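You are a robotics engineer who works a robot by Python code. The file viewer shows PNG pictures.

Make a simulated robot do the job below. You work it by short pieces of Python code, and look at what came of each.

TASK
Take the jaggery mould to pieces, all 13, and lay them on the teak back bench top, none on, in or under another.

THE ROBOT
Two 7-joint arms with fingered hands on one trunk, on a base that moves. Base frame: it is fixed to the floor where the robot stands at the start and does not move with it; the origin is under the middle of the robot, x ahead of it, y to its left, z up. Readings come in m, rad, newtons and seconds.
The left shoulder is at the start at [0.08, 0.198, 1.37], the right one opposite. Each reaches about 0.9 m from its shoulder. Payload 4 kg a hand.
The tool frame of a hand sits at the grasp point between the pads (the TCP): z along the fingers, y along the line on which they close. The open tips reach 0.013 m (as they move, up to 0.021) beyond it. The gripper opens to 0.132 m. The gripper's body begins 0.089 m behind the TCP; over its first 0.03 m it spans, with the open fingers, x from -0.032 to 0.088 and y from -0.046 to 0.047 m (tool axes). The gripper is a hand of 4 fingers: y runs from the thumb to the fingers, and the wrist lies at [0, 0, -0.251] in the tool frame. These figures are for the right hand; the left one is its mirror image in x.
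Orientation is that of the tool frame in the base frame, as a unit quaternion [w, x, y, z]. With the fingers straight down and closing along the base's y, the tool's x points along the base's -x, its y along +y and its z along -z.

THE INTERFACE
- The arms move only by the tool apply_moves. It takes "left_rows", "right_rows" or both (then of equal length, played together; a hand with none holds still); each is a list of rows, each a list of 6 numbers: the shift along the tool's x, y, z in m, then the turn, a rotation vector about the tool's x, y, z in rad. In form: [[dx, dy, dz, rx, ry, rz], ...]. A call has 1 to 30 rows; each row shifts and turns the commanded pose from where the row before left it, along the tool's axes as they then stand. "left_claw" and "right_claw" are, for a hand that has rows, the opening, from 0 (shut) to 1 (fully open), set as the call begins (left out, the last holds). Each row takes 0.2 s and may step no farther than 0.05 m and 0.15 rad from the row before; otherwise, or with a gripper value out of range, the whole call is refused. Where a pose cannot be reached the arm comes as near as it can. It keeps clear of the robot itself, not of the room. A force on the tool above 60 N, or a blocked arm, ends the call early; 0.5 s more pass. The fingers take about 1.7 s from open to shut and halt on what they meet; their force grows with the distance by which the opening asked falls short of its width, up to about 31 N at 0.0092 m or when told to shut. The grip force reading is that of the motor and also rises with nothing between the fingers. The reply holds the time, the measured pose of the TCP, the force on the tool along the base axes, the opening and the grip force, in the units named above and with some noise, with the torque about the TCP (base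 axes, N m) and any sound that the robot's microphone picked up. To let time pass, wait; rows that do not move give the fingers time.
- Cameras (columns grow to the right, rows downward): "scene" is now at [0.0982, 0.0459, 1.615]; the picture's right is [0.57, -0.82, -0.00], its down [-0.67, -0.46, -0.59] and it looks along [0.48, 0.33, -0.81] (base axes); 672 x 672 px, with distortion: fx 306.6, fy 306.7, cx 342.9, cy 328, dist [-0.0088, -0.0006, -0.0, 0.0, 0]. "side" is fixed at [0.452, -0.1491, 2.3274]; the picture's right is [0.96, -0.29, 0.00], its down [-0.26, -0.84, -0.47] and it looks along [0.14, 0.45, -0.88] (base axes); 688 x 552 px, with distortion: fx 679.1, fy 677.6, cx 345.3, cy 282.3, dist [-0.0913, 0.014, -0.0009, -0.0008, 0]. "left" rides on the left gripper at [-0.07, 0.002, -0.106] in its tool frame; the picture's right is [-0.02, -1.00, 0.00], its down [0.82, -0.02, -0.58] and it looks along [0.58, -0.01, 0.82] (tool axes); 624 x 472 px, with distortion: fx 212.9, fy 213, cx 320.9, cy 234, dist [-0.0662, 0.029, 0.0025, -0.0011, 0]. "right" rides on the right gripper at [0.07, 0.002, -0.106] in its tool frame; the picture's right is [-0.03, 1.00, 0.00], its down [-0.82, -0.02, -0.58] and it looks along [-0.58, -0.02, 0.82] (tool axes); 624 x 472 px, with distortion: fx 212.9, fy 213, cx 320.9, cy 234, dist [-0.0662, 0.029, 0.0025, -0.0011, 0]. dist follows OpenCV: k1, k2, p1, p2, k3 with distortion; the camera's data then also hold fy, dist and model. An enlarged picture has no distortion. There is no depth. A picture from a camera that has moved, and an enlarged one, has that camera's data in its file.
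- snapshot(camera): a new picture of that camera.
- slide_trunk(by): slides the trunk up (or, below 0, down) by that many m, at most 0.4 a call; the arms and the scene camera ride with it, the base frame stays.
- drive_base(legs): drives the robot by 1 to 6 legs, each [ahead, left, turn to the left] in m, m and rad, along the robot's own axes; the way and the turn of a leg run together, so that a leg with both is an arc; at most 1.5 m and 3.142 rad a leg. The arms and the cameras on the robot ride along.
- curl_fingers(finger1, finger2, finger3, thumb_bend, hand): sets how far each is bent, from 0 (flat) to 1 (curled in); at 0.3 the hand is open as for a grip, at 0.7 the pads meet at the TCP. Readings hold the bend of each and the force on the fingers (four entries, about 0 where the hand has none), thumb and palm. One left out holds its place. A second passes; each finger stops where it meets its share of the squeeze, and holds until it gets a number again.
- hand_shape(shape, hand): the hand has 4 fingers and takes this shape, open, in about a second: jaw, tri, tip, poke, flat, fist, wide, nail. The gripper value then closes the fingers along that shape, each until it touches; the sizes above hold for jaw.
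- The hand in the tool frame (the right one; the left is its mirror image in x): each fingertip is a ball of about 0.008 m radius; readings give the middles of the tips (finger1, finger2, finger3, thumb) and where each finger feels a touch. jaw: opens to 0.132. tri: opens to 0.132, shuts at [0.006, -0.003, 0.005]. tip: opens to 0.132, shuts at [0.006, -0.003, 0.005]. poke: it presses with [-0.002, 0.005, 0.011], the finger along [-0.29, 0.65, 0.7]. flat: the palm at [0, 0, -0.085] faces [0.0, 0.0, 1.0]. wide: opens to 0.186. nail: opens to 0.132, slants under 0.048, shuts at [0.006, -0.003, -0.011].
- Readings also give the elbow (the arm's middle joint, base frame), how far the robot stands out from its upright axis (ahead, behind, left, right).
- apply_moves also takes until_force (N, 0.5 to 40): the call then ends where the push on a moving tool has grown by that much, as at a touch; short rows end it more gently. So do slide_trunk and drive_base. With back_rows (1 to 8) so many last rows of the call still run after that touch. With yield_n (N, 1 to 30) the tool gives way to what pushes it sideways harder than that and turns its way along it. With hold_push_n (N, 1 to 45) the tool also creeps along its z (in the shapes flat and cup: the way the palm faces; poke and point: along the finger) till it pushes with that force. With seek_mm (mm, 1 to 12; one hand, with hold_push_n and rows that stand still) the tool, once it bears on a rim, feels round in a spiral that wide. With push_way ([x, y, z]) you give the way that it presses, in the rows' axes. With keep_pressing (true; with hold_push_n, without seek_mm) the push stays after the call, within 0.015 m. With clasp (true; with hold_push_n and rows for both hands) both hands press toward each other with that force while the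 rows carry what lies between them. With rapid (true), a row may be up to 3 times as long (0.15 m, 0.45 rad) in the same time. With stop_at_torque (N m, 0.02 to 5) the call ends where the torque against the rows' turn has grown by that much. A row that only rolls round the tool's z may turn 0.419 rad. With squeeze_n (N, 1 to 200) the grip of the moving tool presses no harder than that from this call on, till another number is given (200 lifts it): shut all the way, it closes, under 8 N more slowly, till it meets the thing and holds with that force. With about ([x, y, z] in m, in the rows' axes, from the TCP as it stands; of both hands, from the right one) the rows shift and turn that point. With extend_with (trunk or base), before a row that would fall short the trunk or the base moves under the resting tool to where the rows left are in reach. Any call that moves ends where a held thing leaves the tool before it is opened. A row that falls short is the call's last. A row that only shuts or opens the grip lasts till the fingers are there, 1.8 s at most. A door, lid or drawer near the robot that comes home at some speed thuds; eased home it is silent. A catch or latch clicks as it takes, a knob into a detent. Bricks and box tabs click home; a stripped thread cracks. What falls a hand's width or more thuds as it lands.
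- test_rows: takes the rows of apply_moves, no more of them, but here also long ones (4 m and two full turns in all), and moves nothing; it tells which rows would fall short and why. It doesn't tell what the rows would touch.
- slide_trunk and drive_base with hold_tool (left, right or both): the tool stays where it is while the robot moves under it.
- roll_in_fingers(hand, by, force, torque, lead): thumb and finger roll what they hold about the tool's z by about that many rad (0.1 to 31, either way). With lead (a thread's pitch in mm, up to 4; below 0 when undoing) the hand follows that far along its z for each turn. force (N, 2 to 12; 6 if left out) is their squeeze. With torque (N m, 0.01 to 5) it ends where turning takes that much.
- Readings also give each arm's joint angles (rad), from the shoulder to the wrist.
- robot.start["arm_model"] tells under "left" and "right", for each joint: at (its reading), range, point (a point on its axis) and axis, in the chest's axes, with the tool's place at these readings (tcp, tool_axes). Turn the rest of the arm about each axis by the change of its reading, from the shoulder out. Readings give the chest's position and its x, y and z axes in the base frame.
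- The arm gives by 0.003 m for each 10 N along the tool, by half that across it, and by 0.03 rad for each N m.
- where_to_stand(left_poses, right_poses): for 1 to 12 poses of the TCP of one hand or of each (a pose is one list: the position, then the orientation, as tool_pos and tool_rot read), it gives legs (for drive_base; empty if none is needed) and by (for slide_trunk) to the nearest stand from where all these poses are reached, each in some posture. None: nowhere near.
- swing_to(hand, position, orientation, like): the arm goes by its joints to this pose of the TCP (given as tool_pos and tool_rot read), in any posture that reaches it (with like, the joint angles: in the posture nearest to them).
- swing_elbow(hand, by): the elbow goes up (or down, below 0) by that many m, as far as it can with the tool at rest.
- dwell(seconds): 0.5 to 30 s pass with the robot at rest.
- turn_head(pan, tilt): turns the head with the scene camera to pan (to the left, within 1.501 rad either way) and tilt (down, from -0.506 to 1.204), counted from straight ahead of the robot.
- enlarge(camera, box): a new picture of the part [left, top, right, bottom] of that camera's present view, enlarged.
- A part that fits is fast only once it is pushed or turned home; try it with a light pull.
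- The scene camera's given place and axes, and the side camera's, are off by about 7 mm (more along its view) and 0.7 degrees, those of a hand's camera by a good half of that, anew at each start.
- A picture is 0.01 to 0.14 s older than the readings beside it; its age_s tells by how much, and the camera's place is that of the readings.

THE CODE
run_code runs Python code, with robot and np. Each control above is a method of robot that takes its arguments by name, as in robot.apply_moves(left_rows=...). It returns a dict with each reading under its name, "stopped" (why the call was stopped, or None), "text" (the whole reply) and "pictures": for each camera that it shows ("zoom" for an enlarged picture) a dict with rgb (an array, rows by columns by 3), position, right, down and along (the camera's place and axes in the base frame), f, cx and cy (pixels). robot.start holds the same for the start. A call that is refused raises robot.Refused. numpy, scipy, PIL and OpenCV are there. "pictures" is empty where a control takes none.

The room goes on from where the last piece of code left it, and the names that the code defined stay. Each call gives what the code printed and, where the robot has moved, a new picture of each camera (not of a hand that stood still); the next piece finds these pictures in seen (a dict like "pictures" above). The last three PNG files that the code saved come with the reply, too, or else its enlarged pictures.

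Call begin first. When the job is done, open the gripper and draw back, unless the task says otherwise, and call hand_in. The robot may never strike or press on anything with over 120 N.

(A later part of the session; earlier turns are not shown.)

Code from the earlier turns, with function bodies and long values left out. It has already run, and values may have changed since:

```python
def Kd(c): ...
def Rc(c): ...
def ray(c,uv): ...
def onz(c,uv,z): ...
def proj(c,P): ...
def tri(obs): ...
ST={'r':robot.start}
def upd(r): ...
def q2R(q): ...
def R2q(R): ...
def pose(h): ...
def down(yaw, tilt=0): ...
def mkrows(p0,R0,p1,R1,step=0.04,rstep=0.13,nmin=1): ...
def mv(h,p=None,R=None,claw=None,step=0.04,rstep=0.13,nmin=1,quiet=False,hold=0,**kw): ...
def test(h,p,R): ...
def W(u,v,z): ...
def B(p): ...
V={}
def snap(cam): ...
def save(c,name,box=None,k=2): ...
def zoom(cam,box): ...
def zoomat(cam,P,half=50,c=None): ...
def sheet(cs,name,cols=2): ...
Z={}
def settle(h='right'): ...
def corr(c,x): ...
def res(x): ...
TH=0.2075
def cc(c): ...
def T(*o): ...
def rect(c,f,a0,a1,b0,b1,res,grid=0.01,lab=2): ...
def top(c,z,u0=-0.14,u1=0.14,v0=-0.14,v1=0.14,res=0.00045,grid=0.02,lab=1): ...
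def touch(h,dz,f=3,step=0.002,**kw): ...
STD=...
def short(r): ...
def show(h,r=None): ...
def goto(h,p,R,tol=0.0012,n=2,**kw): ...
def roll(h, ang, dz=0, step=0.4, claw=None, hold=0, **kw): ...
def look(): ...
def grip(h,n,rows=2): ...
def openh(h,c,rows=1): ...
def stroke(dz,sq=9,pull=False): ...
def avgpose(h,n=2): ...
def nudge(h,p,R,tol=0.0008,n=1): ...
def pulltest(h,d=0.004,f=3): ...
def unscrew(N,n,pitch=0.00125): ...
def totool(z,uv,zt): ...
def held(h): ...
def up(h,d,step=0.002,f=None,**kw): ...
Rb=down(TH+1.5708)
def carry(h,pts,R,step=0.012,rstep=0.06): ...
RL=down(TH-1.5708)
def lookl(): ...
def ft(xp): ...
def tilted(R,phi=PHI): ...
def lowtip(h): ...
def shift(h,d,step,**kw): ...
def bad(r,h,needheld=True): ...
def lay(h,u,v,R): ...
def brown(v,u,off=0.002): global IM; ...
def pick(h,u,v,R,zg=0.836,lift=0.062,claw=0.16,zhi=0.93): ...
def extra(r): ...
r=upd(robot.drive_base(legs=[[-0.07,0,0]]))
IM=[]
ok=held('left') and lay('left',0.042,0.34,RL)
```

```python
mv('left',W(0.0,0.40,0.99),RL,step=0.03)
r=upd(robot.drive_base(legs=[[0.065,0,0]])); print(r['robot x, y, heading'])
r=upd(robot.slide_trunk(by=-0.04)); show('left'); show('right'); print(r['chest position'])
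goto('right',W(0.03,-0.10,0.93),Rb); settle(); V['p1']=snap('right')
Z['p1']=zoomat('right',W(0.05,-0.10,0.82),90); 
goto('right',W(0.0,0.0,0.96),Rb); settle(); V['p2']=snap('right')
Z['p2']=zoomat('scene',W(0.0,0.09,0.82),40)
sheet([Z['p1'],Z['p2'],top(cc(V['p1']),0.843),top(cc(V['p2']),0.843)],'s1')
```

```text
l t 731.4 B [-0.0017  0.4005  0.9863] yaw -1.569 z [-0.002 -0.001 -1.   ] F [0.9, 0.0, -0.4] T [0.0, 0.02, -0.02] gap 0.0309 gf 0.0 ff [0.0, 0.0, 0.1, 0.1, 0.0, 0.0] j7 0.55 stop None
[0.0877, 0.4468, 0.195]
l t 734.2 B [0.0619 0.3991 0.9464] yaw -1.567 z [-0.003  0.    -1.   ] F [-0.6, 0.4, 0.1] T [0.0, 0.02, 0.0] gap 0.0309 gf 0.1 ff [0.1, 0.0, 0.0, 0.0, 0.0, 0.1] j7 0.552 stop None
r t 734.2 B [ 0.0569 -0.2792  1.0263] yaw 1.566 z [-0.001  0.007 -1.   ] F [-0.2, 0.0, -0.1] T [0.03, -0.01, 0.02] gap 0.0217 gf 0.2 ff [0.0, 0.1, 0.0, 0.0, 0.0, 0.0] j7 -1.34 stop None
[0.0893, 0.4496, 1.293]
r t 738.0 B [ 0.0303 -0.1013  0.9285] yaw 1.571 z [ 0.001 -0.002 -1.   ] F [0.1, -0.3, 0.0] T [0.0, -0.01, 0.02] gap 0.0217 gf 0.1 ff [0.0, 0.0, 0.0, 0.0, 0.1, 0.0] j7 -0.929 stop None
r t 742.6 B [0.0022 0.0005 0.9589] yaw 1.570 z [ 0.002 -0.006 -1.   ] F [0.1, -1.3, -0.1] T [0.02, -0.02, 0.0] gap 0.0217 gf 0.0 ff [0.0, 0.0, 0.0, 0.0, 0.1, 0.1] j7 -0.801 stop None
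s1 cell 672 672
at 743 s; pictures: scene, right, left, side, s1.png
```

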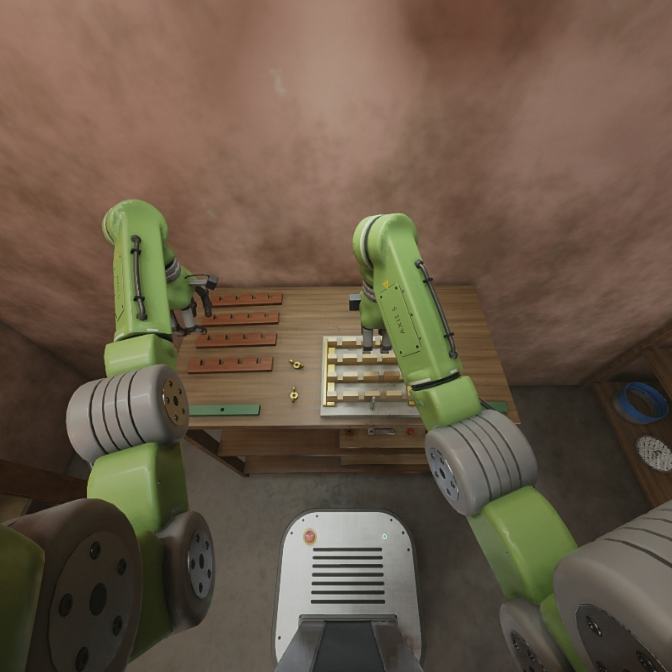

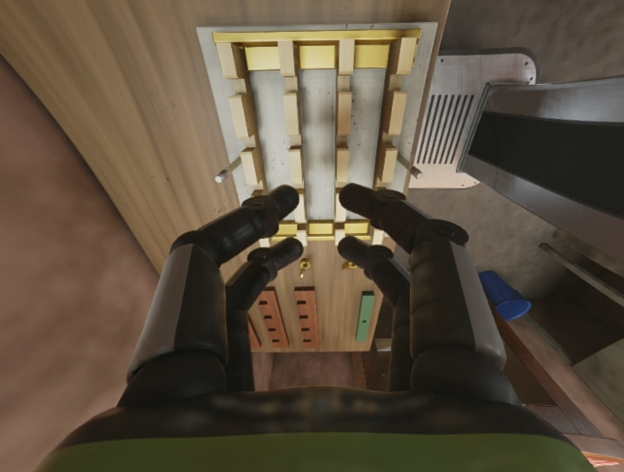

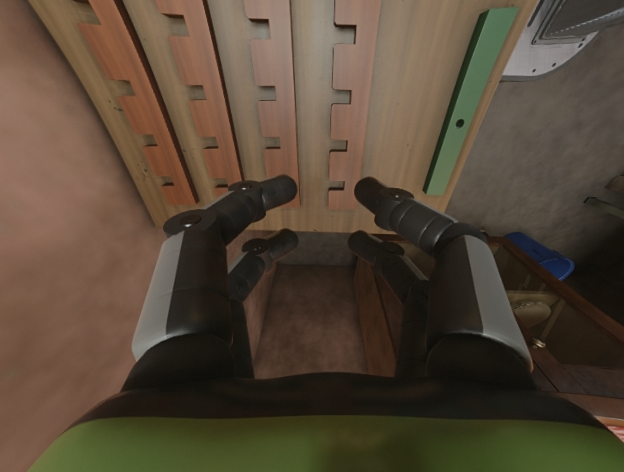

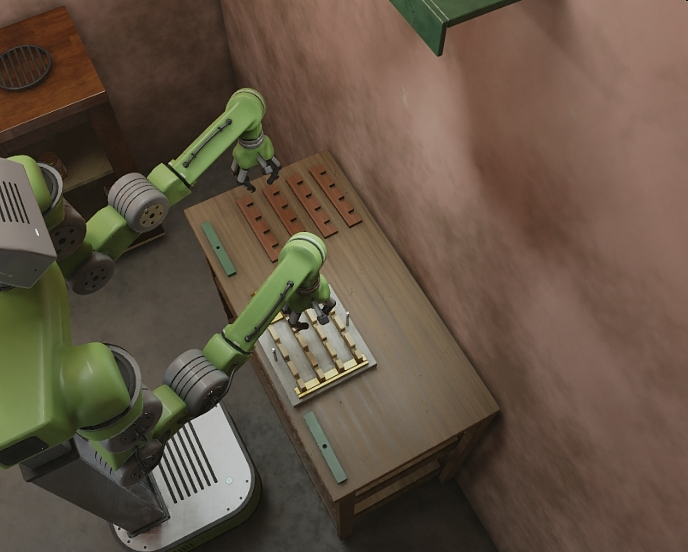

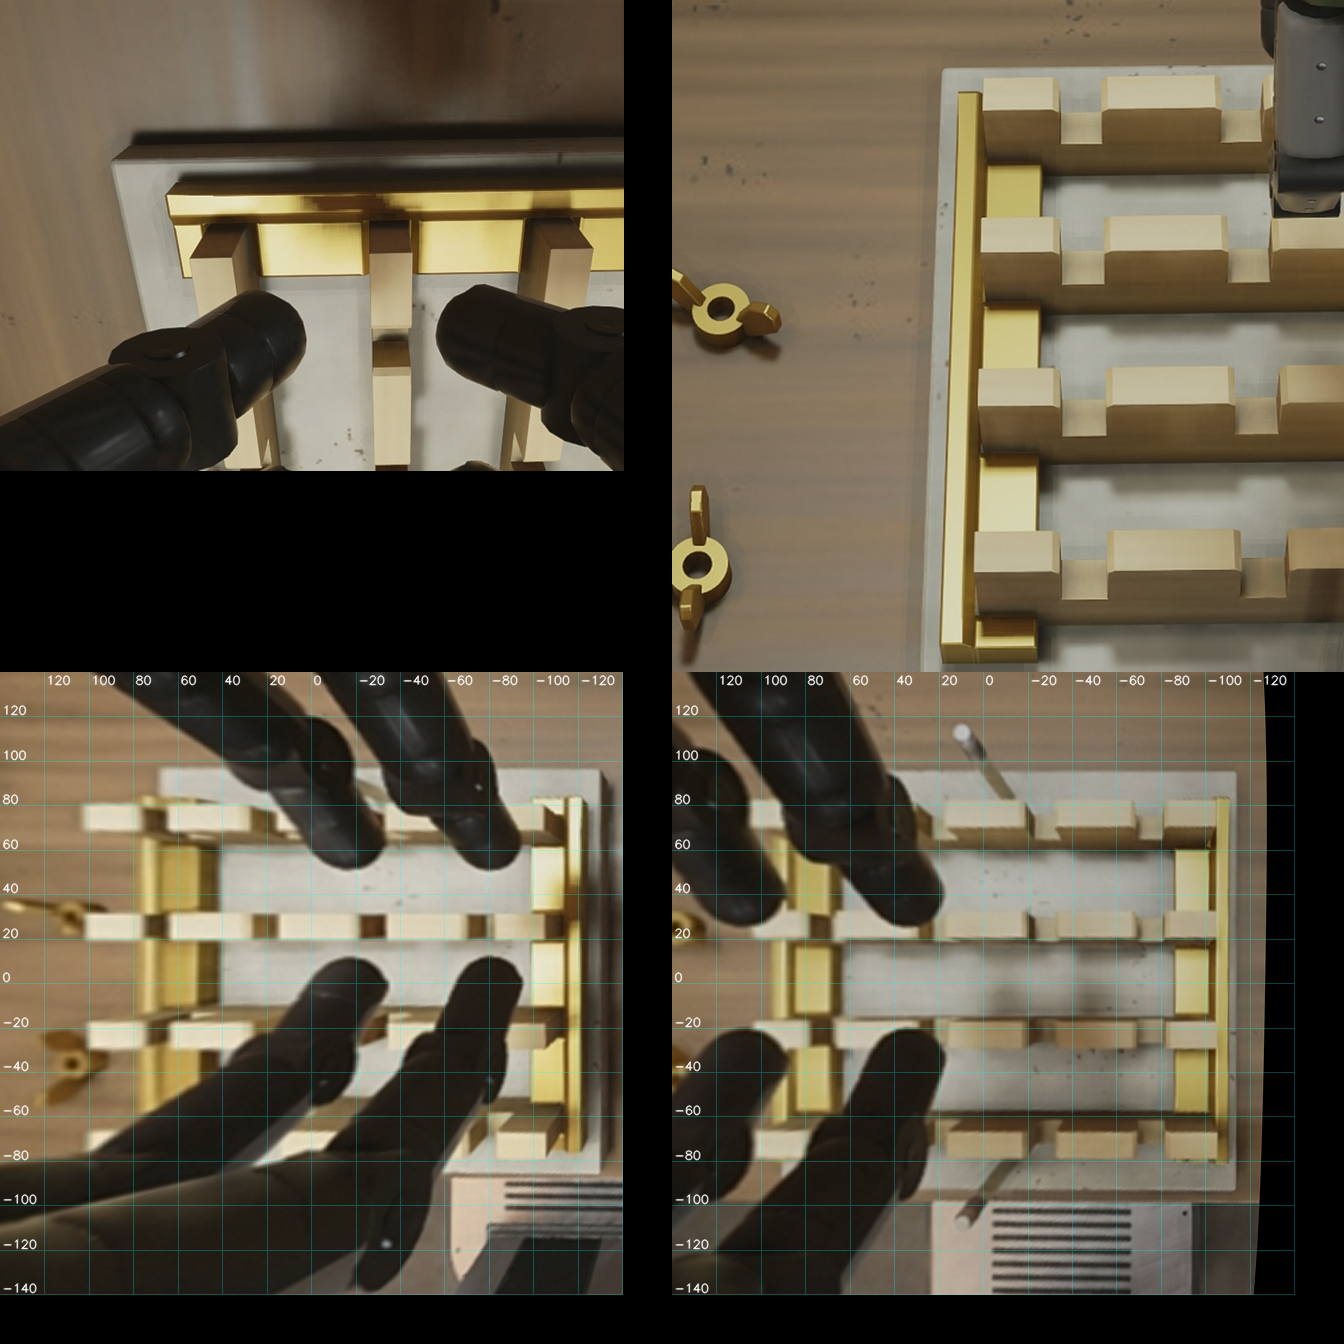

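```python
IM=[]
ok=pick('right',0.0765,0.072,Rb,zg=0.8355,lift=0.062)
print(ok, ST['r']['right_fingertips'])
IM.append(zoomat('scene',W(0.075,0,0.87),70))
sheet(IM,'s1')
```

```text
r t 747.7 B [0.0766 0.0716 0.8646] yaw 1.573 z [-0.    -0.003 -1.   ] F [0.2, -0.4, -0.1] T [-0.01, 0.01, 0.02] gap 0.0216 gf 0.1 ff [0.0, 0.0, 0.0, 0.0, 0.0, 0.0] j7 -0.386 stop None
r t 751.0 B [0.0756 0.0714 0.8354] yaw 1.560 z [-0.004  0.002 -1.   ] F [0.1, -0.6, 0.4] T [0.0, 0.02, -0.01] gap 0.0216 gf 0.1 ff [0.1, 0.1, 0.0, 0.0, 0.0, 0.1] j7 -0.326 stop None
r t 752.3 B [0.0758 0.0713 0.8355] yaw 1.560 z [-0.003  0.003 -1.   ] F [0.2, -0.8, 0.0] T [-0.06, 0.01, 0.08] gap 0.0059 gf 14.0 ff [13.3, 12.9, 11.2, 0.0, 15.4, 0.0] j7 -0.326 stop None
r t 755.4 B [0.0766 0.0724 0.8494] yaw 1.560 z [-0.003  0.003 -1.   ] F [0.4, -0.4, -0.9] T [0.05, 0.02, -0.01] gap 0.0055 gf 14.1 ff [14.0, 12.8, 12.3, 0.0, 14.6, 0.0] j7 -0.354 stop None
r t 760.6 B [0.0768 0.0712 0.897 ] yaw 1.560 z [-0.003  0.003 -1.   ] F [0.1, 1.1, -0.2] T [0.01, 0.01, -0.01] gap 0.0047 gf 13.9 ff [13.4, 12.7, 12.3, 0.0, 13.7, 0.0] j7 -0.449 stop None
True [[0.0183, 0.012, 0.0041], [-0.0178, 0.0113, 0.0051], [-0.0177, -0.0106, 0.0044], [0.0184, -0.01, 0.0064]]
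s1 cell 672 672
at 761 s; pictures: scene, right, side, s1.png
```

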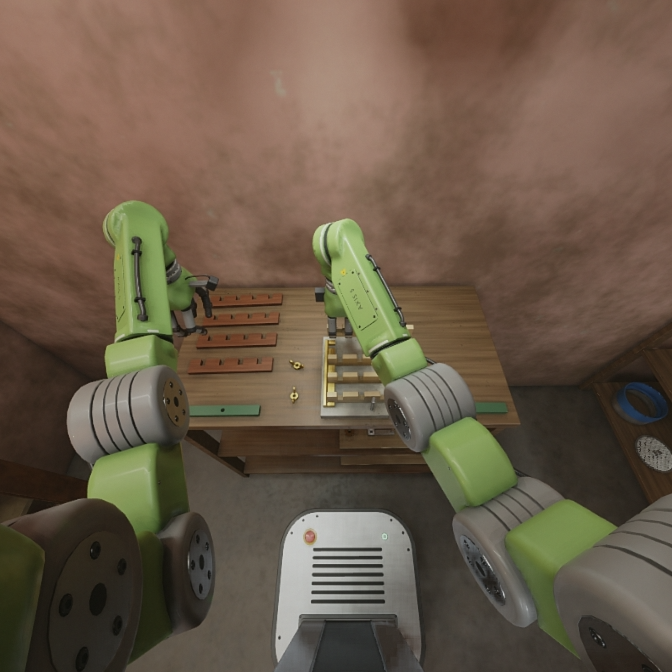

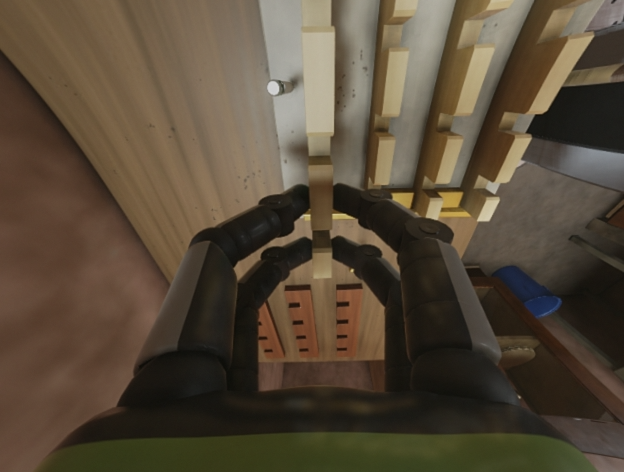

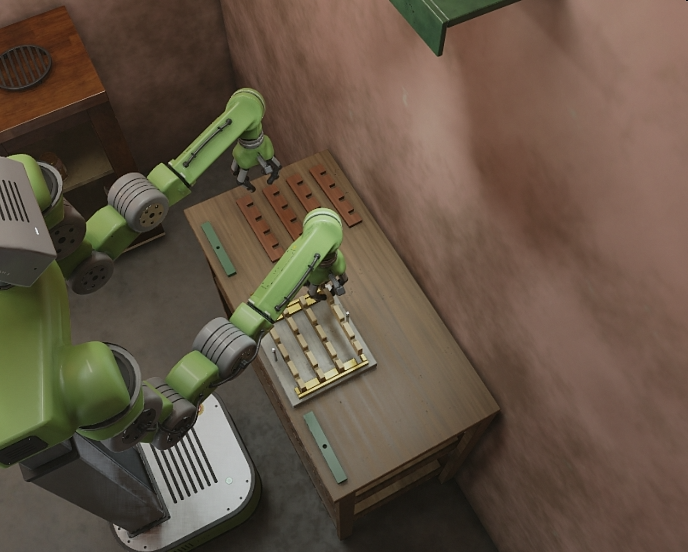

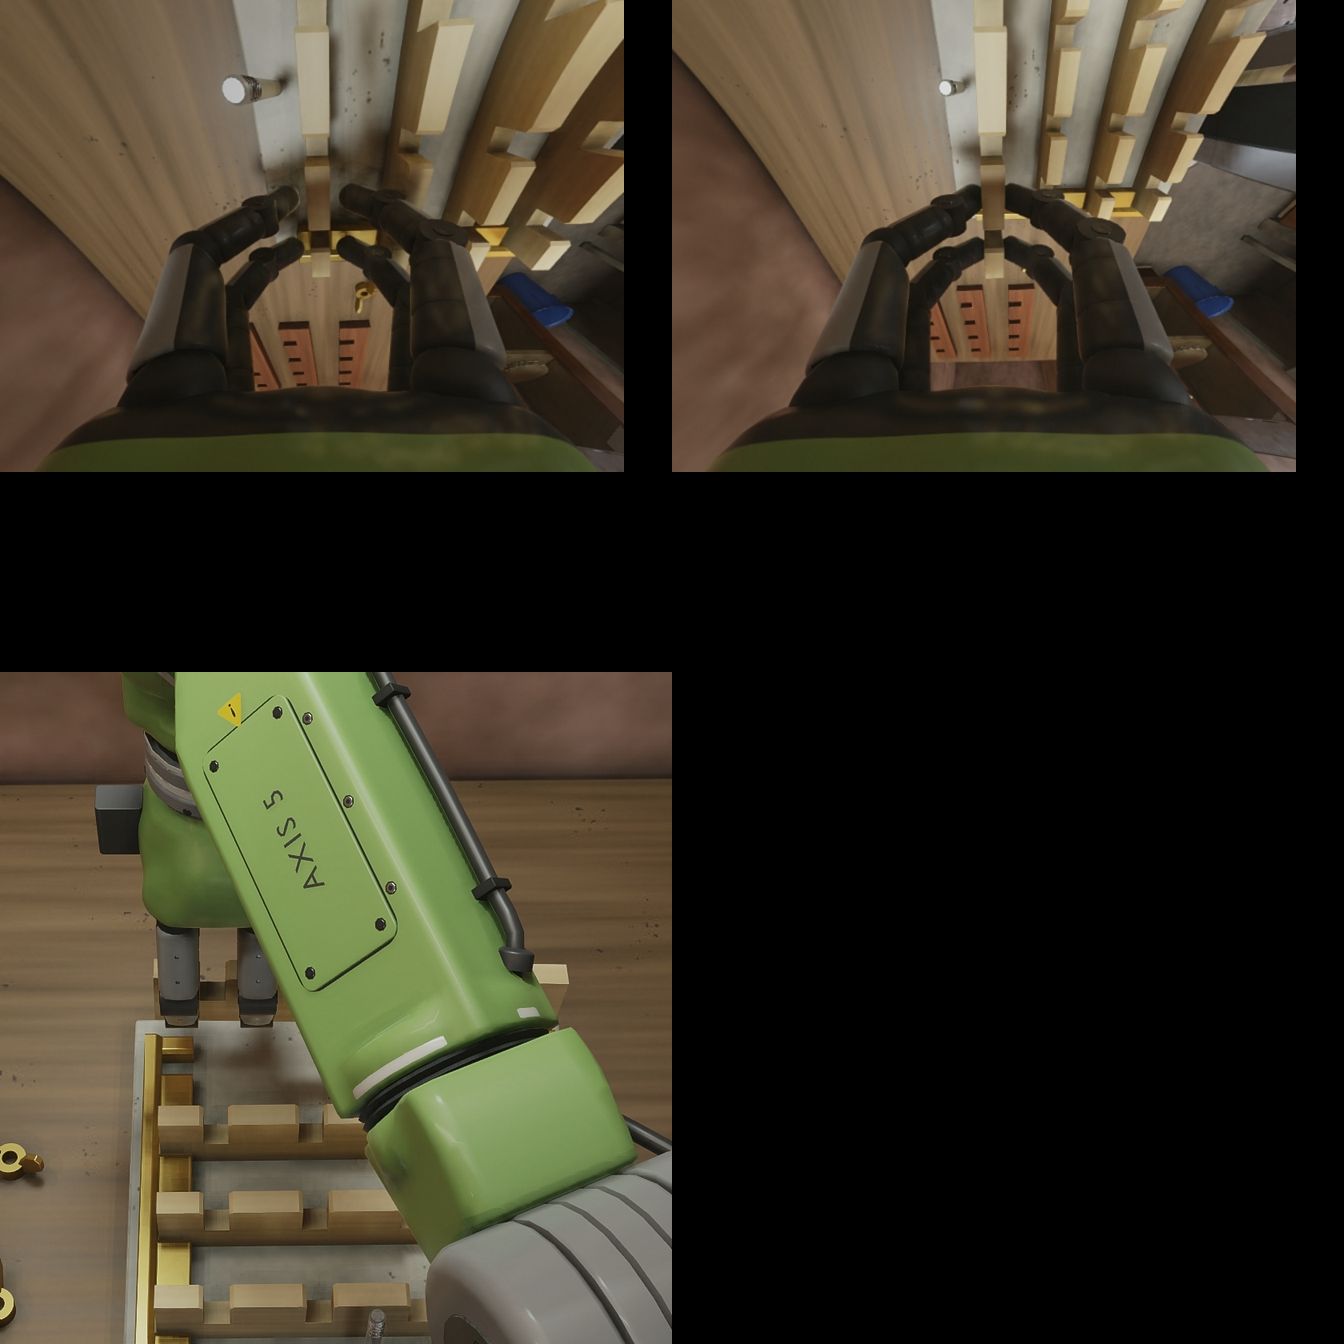

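```python
IM=[]
ok=carry('right',[(0.075,0.072,0.92),(0.10,-0.153,0.915)],Rb)
t_=test('right',W(0.265,-0.153,0.81),tilted(Rb)); print(t_)
if ok and 'every row' in t_:
    ok=lay('right',0.265,-0.153,Rb)
    if ok: mv('right',W(0.12,-0.2,0.94),Rb,step=0.03)
if IM: sheet(IM,'s1')
print(ok)
```

```text
r t 761.4 B [0.0728 0.0713 0.9175] yaw 1.572 z [ 0.006  0.005 -1.   ] F [-0.5, -0.3, -0.8] T [0.09, 0.01, 0.02] gap 0.0047 gf 14.1 ff [13.5, 12.7, 12.3, 0.1, 13.9, 0.0] j7 -0.482 stop None
r t 765.7 B [ 0.1018 -0.1531  0.9174] yaw 1.572 z [-0.007 -0.008 -1.   ] F [-0.4, 1.2, -0.3] T [0.05, 0.0, -0.01] gap 0.0047 gf 14.3 ff [14.1, 12.7, 12.4, 0.1, 14.2, 0.0] j7 -0.92 stop None
every row is in reach
right fingertips at the last pose, as now bent (base frame): [[0.858, 0.374, 0.803], [0.85, 0.409, 0.803], [0.869, 0.414, 0.813], [0.878, 0.379, 0.811]]
r t 769.0 B [ 0.2598 -0.1525  0.8674] yaw 1.571 z [ 0.411  0.003 -0.912] F [-0.2, -0.7, 0.0] T [0.04, 0.03, 0.01] gap 0.0047 gf 14.2 ff [14.4, 12.5, 12.8, 0.0, 14.0, 0.0] j7 -0.473 stop None
r t 772.4 B [ 0.2655 -0.1531  0.8303] yaw 1.571 z [ 0.409  0.002 -0.912] F [-0.7, 0.3, -0.2] T [0.05, 0.01, -0.02] gap 0.0047 gf 14.8 ff [14.4, 12.6, 12.6, 0.0, 14.1, 0.1] j7 -0.424 stop None
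r t 777.2 B [ 0.2634 -0.1519  0.8134] yaw 1.571 z [ 0.407 -0.002 -0.913] F [-0.1, 0.4, 0.3] T [-0.09, -0.05, 0.03] gap 0.0046 gf 14.1 ff [15.2, 11.9, 11.6, 0.1, 15.5, 0.0] j7 -0.401 stop stopped in row 22 (right hand): the force on the tool changed by as much as was asked; the commanded pose now lies on the row's line, as far along as the tool got
r t 786.5 B [ 0.2331 -0.1527  0.804 ] yaw 1.570 z [ 0.399 -0.001 -0.917] F [1.1, 0.2, 0.3] T [0.04, 0.02, 0.02] gap 0.0308 gf 0.0 ff [0.0, 0.0, 0.0, 0.0, 0.0, 0.0] j7 -0.436 stop None
r t 789.6 B [ 0.1197 -0.1983  0.9391] yaw 1.570 z [ 0.007  0.003 -1.   ] F [0.6, -0.5, 0.4] T [0.02, 0.01, 0.0] gap 0.0309 gf 0.1 ff [0.1, 0.0, 0.0, 0.1, 0.1, 0.0] j7 -1.038 stop None
s1 cell 624 472
True
at 790 s; pictures: scene, right, side, s1.png
```

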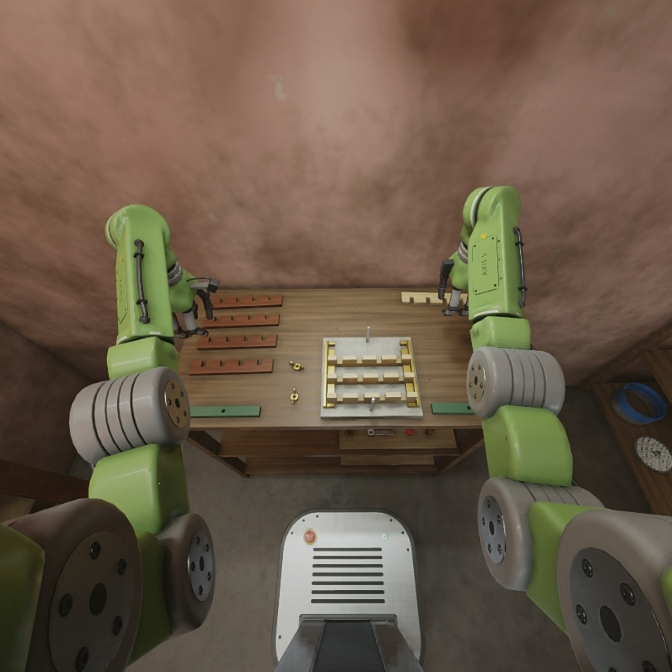

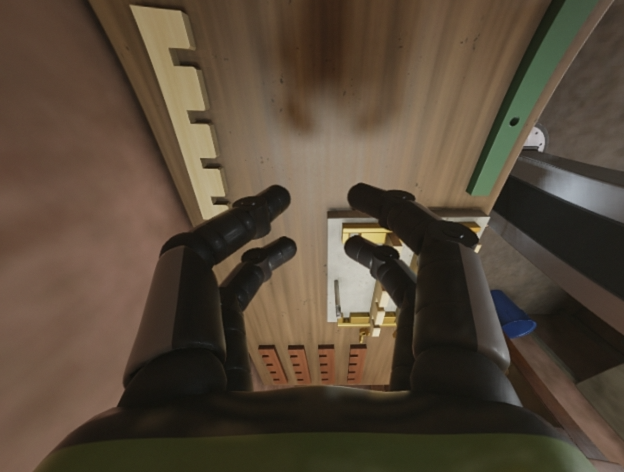

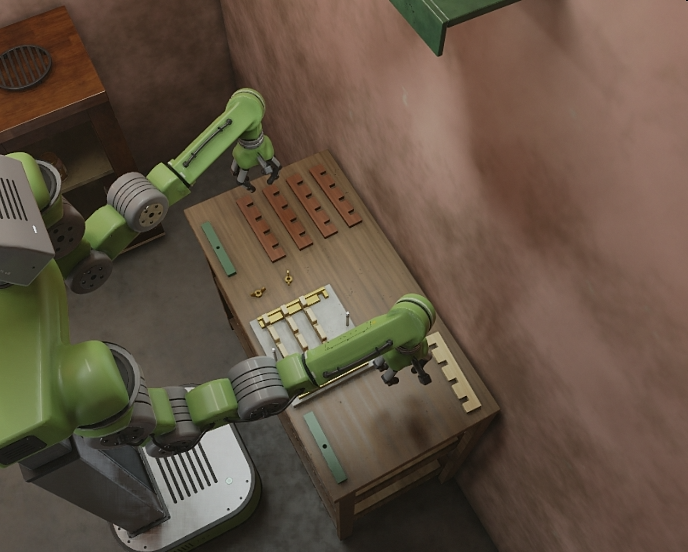

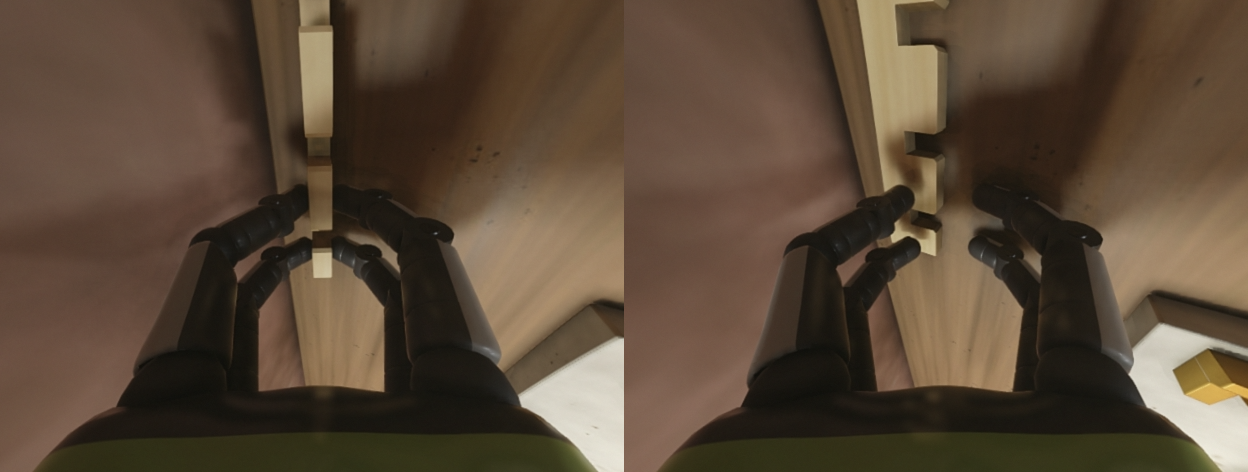

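```python
r=upd(robot.drive_base(legs=[[-0.06,0,0]])); print(r['robot x, y, heading']); show('right')
def pale(u0,v0,u1,vc):
    global IM; IM=[]
    ok=pick('right',u0,v0,Rb,zg=0.8355,lift=0.062,zhi=0.925)
    print(ST['r']['right_joint angles'])
    if ok: ok=carry('right',[(u0,v0,0.92),(max(u0,0.0),vc+v0,0.918)],Rb)
    if ok:
        t_=test('right',W(u1,vc+v0,0.805),tilted(Rb)); print(t_.split('\n')[0]); ok='every row' in t_
    if ok: ok=carry('right',[(min(u1,0.06),vc+v0,0.90)],Rb)
    if ok: ok=lay('right',u1,vc+v0,Rb)
    print(ST['r']['right_joint angles'])
    if ok: mv('right',W(0.06,-0.2,0.94),Rb,step=0.03)
    if IM: sheet(IM,'s1')
    return ok
print(pale(-0.074,0.072,0.19,-0.233))
```

```text
[0.0228, 0.433, 0.197]
r t 791.2 B [ 0.0562 -0.1981  0.9409] yaw 1.569 z [ 0.007  0.001 -1.   ] F [-0.1, -0.7, 0.6] T [-0.04, 0.03, -0.02] gap 0.0309 gf 0.1 ff [0.0, 0.0, 0.1, 0.0, 0.1, 0.1] j7 -1.038 stop None
r t 798.2 B [-0.0756  0.0737  0.8641] yaw 1.569 z [-0.004 -0.001 -1.   ] F [0.2, -0.2, -0.2] T [-0.01, -0.03, -0.02] gap 0.0213 gf 0.1 ff [0.0, 0.1, 0.1, 0.1, 0.0, 0.0] j7 -0.456 stop None
r t 801.6 B [-0.0753  0.0743  0.8376] yaw 1.570 z [ 0.001 -0.002 -1.   ] F [-0.4, 0.6, 0.5] T [-0.01, 0.02, -0.01] gap 0.0213 gf 0.1 ff [0.0, 0.1, 0.0, 0.0, 0.1, 0.0] j7 -0.382 stop None
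r t 802.8 B [-0.0748  0.073   0.8357] yaw 1.569 z [ 0.001 -0.002 -1.   ] F [0.2, -0.3, -0.9] T [-0.04, -0.03, 0.02] gap 0.0093 gf 14.2 ff [11.9, 11.8, 11.7, 0.0, 12.0, 0.0] j7 -0.38 stop None
r t 806.1 B [-0.0744  0.0749  0.8486] yaw 1.569 z [ 0.001 -0.002 -1.   ] F [-0.2, -0.1, -1.4] T [0.06, 0.04, 0.0] gap 0.0094 gf 13.8 ff [11.8, 12.6, 12.5, 0.0, 11.8, 0.0] j7 -0.414 stop None
r t 811.4 B [-0.0752  0.0746  0.8981] yaw 1.571 z [ 0.003 -0.    -1.   ] F [0.3, 0.2, -1.2] T [0.01, 0.01, -0.01] gap 0.0094 gf 13.8 ff [11.9, 12.3, 12.3, 0.0, 12.0, 0.0] j7 -0.545 stop None
[-0.501, -0.113, 1.169, 0.908, 2.105, 2.564, -0.545]
r t 812.3 B [-0.0722  0.0701  0.9206] yaw 1.571 z [ 0.003 -0.    -1.   ] F [-0.4, -0.8, -1.4] T [0.02, 0.0, 0.01] gap 0.0094 gf 13.7 ff [11.9, 12.3, 12.3, 0.1, 12.0, 0.0] j7 -0.604 stop None
r t 817.4 B [ 0.002  -0.1594  0.9184] yaw 1.572 z [-0.003 -0.003 -1.   ] F [0.4, 0.5, -1.4] T [0.04, 0.04, 0.01] gap 0.0094 gf 14.0 ff [11.8, 12.2, 12.2, 0.0, 12.0, 0.1] j7 -1.047 stop None
every row is in reach
r t 819.0 B [ 0.0607 -0.1606  0.9008] yaw 1.569 z [-0.005 -0.004 -1.   ] F [0.2, 0.3, -0.6] T [0.06, 0.02, 0.02] gap 0.0094 gf 14.8 ff [11.8, 12.2, 12.2, 0.0, 11.9, 0.0] j7 -0.906 stop None
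r t 821.8 B [ 0.1845 -0.1606  0.8645] yaw 1.571 z [ 0.414  0.004 -0.91 ] F [-0.1, 0.6, 0.7] T [0.03, 0.02, 0.0] gap 0.0094 gf 14.2 ff [12.0, 12.1, 12.3, 0.0, 11.7, 0.0] j7 -0.511 stop None
r t 824.7 B [ 0.1894 -0.1613  0.8292] yaw 1.572 z [ 0.407  0.001 -0.913] F [-0.5, 0.0, -0.7] T [0.03, 0.02, 0.01] gap 0.0094 gf 13.6 ff [12.5, 12.0, 12.2, 0.0, 12.0, 0.0] j7 -0.468 stop None
r t 829.3 B [ 0.1902 -0.1618  0.814 ] yaw 1.573 z [ 0.409 -0.    -0.913] F [0.1, -0.2, 0.9] T [-0.11, -0.01, 0.03] gap 0.0094 gf 14.1 ff [12.9, 12.4, 11.5, 0.1, 14.0, 0.0] j7 -0.443 stop stopped in row 20 (right hand): the force on the tool changed by as much as was asked; the commanded pose now lies on the row's line, as far along as the tool got
r t 839.1 B [ 0.1603 -0.1612  0.8048] yaw 1.574 z [ 0.409  0.002 -0.913] F [0.2, -0.5, -0.5] T [0.0, 0.02, 0.03] gap 0.0336 gf 0.0 ff [0.0, 0.0, 0.0, 0.1, 0.1, 0.0] j7 -0.469 stop None
[0.044, 0.33, 0.59, 0.857, 2.684, 1.618, -0.538]
r t 842.4 B [ 0.06   -0.1998  0.9402] yaw 1.570 z [ 0.001 -0.002 -1.   ] F [0.9, 0.1, 0.6] T [-0.01, 0.0, -0.02] gap 0.0334 gf 0.0 ff [0.0, 0.0, 0.0, 0.0, 0.0, 0.1] j7 -1.077 stop None
s1 cell 624 472
True
at 842 s; pictures: scene, right, left, side, s1.png
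```

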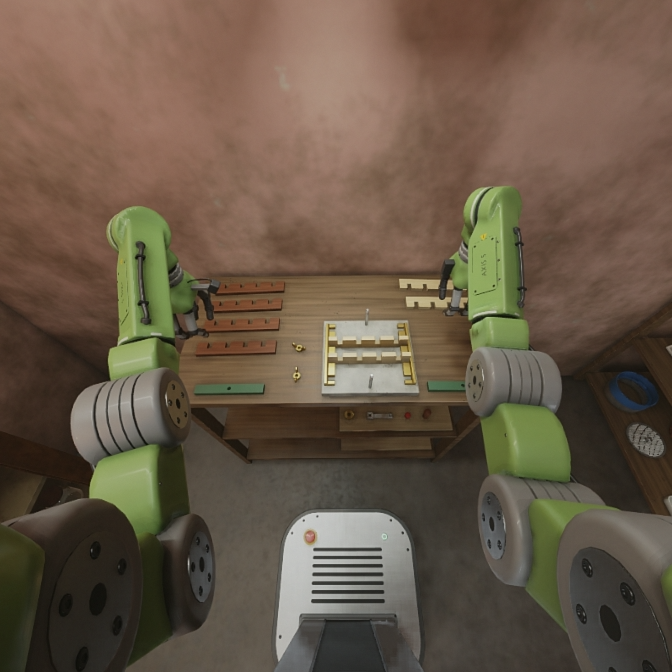

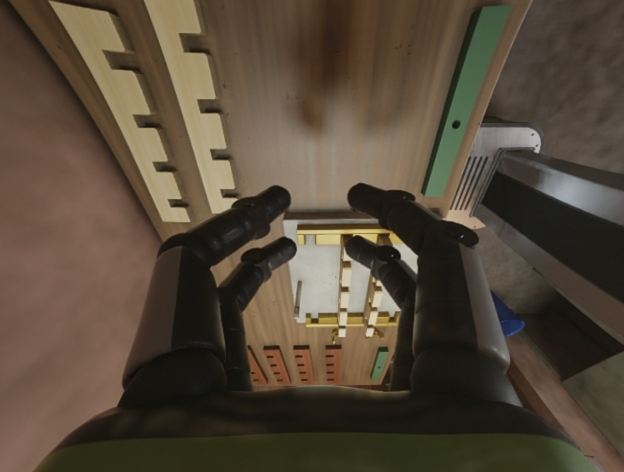

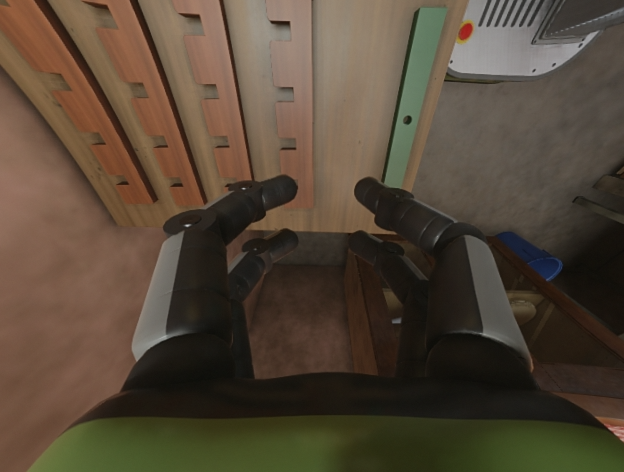

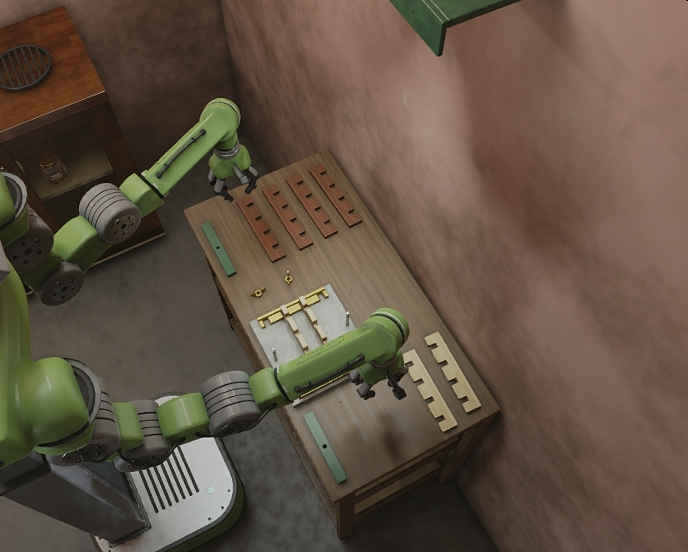

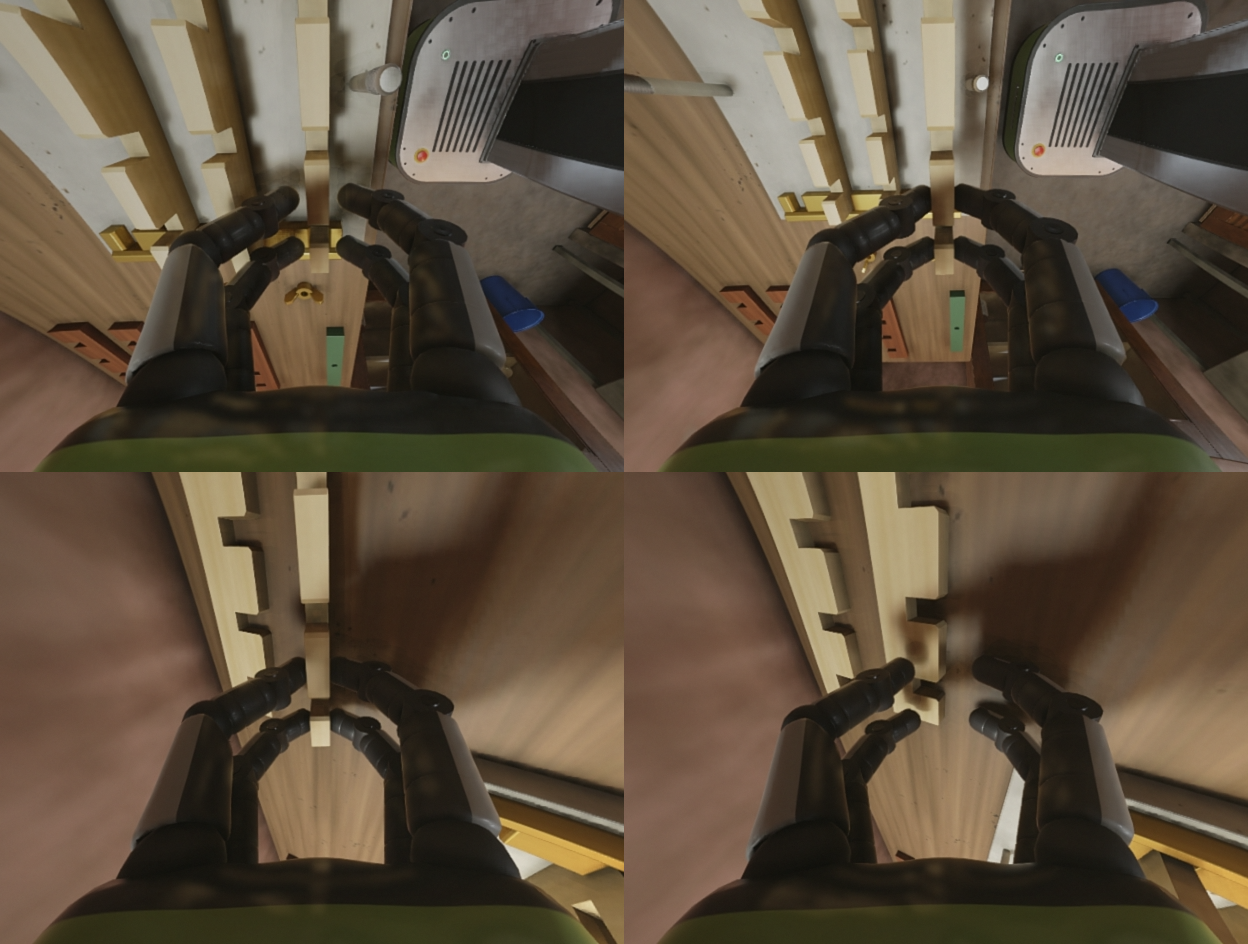

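```python
goto('right',W(0.04,-0.24,0.95),down(TH)); settle(); V['q1']=snap('right')
sheet([top(cc(V['q1']),z,-0.14,0.30,-0.40,-0.06,0.00055) for z in [0.78,0.798]],'s1')
```

```text
r t 847.4 B [ 0.0392 -0.2394  0.9511] yaw 0.003 z [-0.002  0.    -1.   ] F [-0.7, 0.1, 0.1] T [0.0, 0.01, 0.01] gap 0.0334 gf 0.0 ff [0.0, 0.0, 0.1, 0.1, 0.1, 0.0] j7 0.26 stop None
s1 cell 619 800
at 848 s; pictures: scene, right, side, s1.png
```

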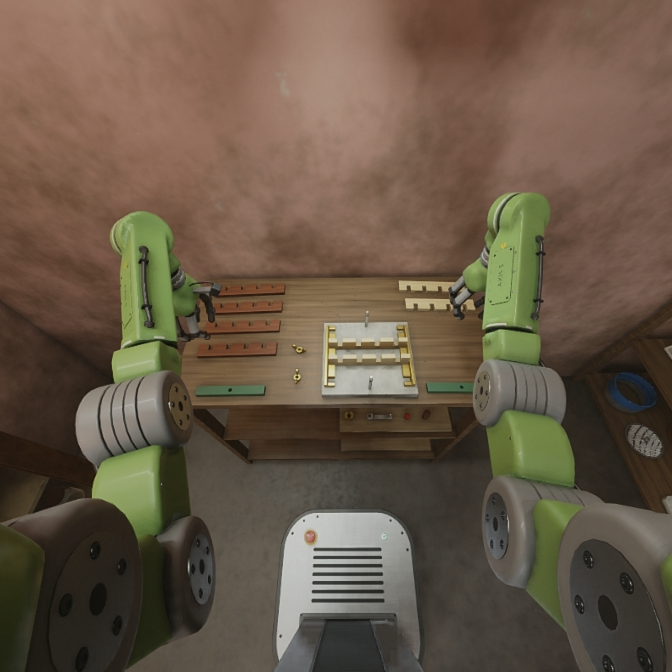

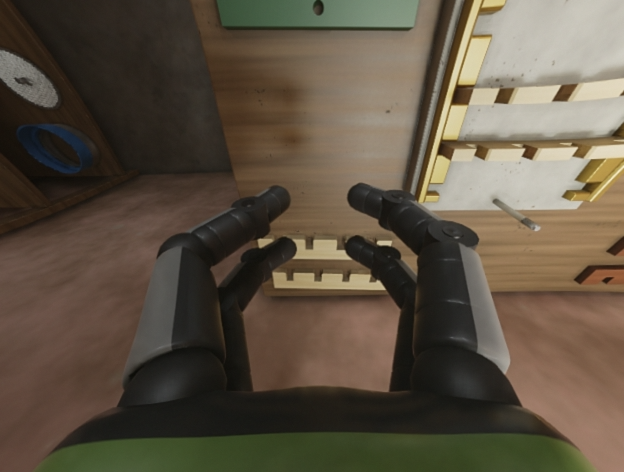

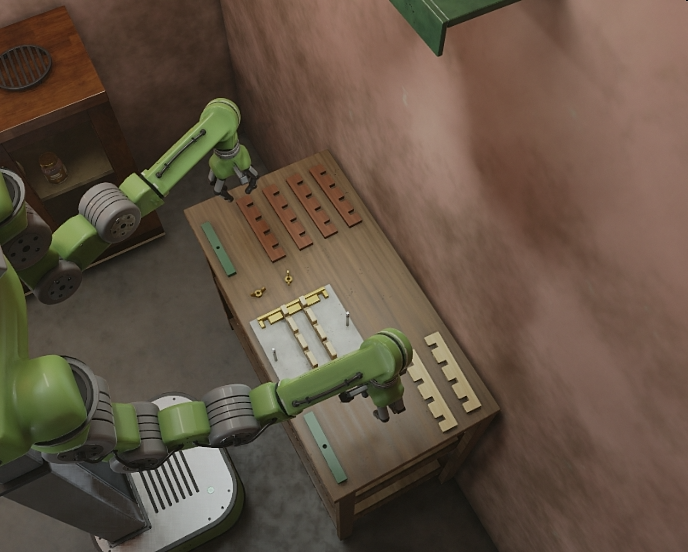

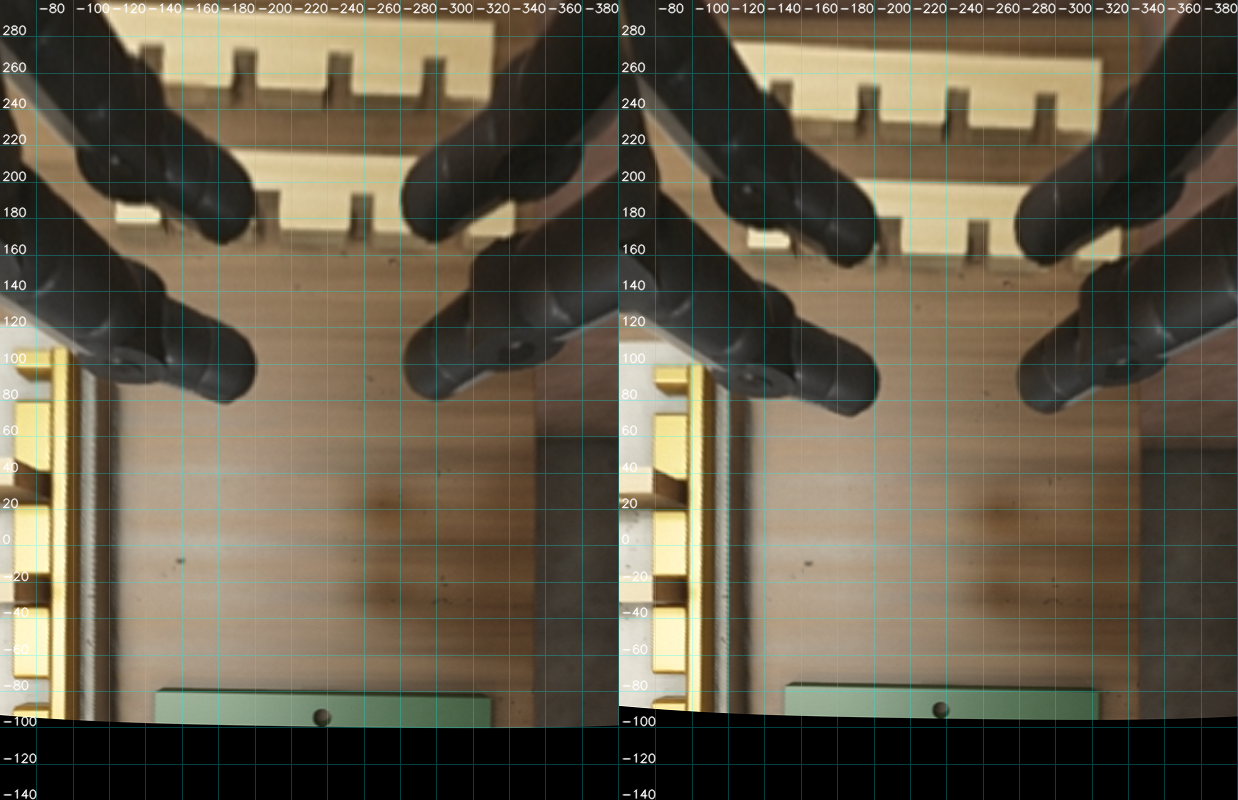

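```python
mv('right',W(0.04,-0.12,0.94),Rb,step=0.03,claw=0.16)
print(pale(0.027,-0.0247,0.115,-0.2375))
```

```text
r t 851.6 B [ 0.0426 -0.1204  0.9399] yaw 1.563 z [ 0.007  0.001 -1.   ] F [-0.4, 0.9, -0.1] T [0.03, -0.01, -0.03] gap 0.0209 gf 0.1 ff [0.0, 0.0, 0.0, 0.0, 0.0, 0.0] j7 -0.909 stop None
r t 857.1 B [ 0.0273 -0.0263  0.8641] yaw 1.570 z [-0.007 -0.001 -1.   ] F [-0.1, 0.4, -0.7] T [0.03, 0.01, -0.02] gap 0.0209 gf 0.1 ff [0.0, 0.0, 0.0, 0.1, 0.1, 0.0] j7 -0.6 stop None
r t 860.5 B [ 0.0264 -0.0247  0.8348] yaw 1.569 z [-0.    -0.003 -1.   ] F [0.9, -0.5, -0.8] T [-0.01, 0.03, -0.01] gap 0.0209 gf 0.1 ff [0.0, 0.0, 0.1, 0.0, 0.1, 0.1] j7 -0.532 stop None
r t 861.8 B [ 0.0262 -0.0245  0.8348] yaw 1.571 z [ 0.001 -0.002 -1.   ] F [0.3, 0.0, -0.1] T [-0.02, -0.04, 0.01] gap 0.0081 gf 14.4 ff [12.7, 12.5, 12.3, 0.0, 12.7, 0.0] j7 -0.532 stop None
r t 864.8 B [ 0.0269 -0.0241  0.8487] yaw 1.569 z [-0.    -0.003 -1.   ] F [0.1, -0.3, 0.1] T [-0.01, -0.01, 0.0] gap 0.0081 gf 13.8 ff [12.7, 12.5, 12.4, 0.0, 12.9, 0.0] j7 -0.557 stop None
r t 869.9 B [ 0.0279 -0.0241  0.8971] yaw 1.569 z [-0.    -0.003 -1.   ] F [0.6, -0.4, -0.6] T [-0.02, -0.03, -0.01] gap 0.0081 gf 14.6 ff [12.9, 12.5, 12.4, 0.0, 12.8, 0.0] j7 -0.663 stop None
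[-0.23, 0.195, 0.941, 0.726, 2.255, 2.365, -0.663]
r t 870.7 B [ 0.0268 -0.0253  0.9199] yaw 1.570 z [ 0.001 -0.004 -1.   ] F [0.4, 0.6, 0.4] T [0.0, -0.04, 0.01] gap 0.0081 gf 13.6 ff [12.8, 12.4, 12.4, 0.0, 12.9, 0.0] j7 -0.717 stop None
r t 875.6 B [ 0.027  -0.2592  0.9188] yaw 1.571 z [ 0.001 -0.002 -1.   ] F [0.2, 0.8, 0.1] T [-0.03, 0.01, 0.0] gap 0.0081 gf 13.6 ff [12.8, 12.4, 12.3, 0.0, 13.0, 0.0] j7 -1.147 stop None
every row is in reach
r t 876.9 B [ 0.0606 -0.263   0.9001] yaw 1.570 z [-0.003  0.007 -1.   ] F [0.2, -0.4, -0.2] T [0.01, 0.01, -0.02] gap 0.0081 gf 14.0 ff [12.9, 12.4, 12.3, 0.1, 12.9, 0.1] j7 -1.051 stop None
r t 878.8 B [ 0.1089 -0.2617  0.8657] yaw 1.570 z [ 0.411 -0.001 -0.911] F [-0.1, -0.1, -0.2] T [0.01, 0.02, -0.03] gap 0.0081 gf 13.9 ff [12.8, 12.6, 12.2, 0.0, 12.9, 0.1] j7 -0.78 stop None
r t 882.5 B [ 0.1162 -0.262   0.8312] yaw 1.576 z [ 0.409  0.    -0.913] F [0.0, -0.1, -1.0] T [0.01, -0.01, 0.03] gap 0.0079 gf 13.7 ff [12.6, 12.3, 11.9, 0.0, 12.7, 0.0] j7 -0.742 stop None
r t 886.8 B [ 0.114  -0.2623  0.8151] yaw 1.574 z [ 0.41   0.004 -0.912] F [-0.7, -0.3, -0.1] T [0.18, 0.05, -0.01] gap 0.0079 gf 14.0 ff [12.8, 12.5, 13.9, 0.0, 11.8, 0.0] j7 -0.726 stop stopped in row 19 (right hand): the force on the tool changed by as much as was asked; the commanded pose now lies on the row's line, as far along as the tool got
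r t 896.5 B [ 0.0846 -0.2638  0.806 ] yaw 1.576 z [ 0.409  0.    -0.913] F [-0.3, -0.6, 0.9] T [-0.01, 0.0, -0.03] gap 0.0311 gf 0.0 ff [0.1, 0.0, 0.0, 0.0, 0.0, 0.0] j7 -0.754 stop None
[0.271, 0.051, 0.749, 1.058, 2.721, 1.742, -0.812]
r t 900.0 B [ 0.0591 -0.2027  0.943 ] yaw 1.576 z [ 0.002  0.001 -1.   ] F [-0.2, -0.4, 0.1] T [0.0, -0.04, 0.03] gap 0.0312 gf 0.0 ff [0.0, 0.0, 0.1, 0.0, 0.0, 0.0] j7 -1.087 stop None
s1 cell 624 472
True
at 900 s; pictures: scene, right, side, s1.png
```

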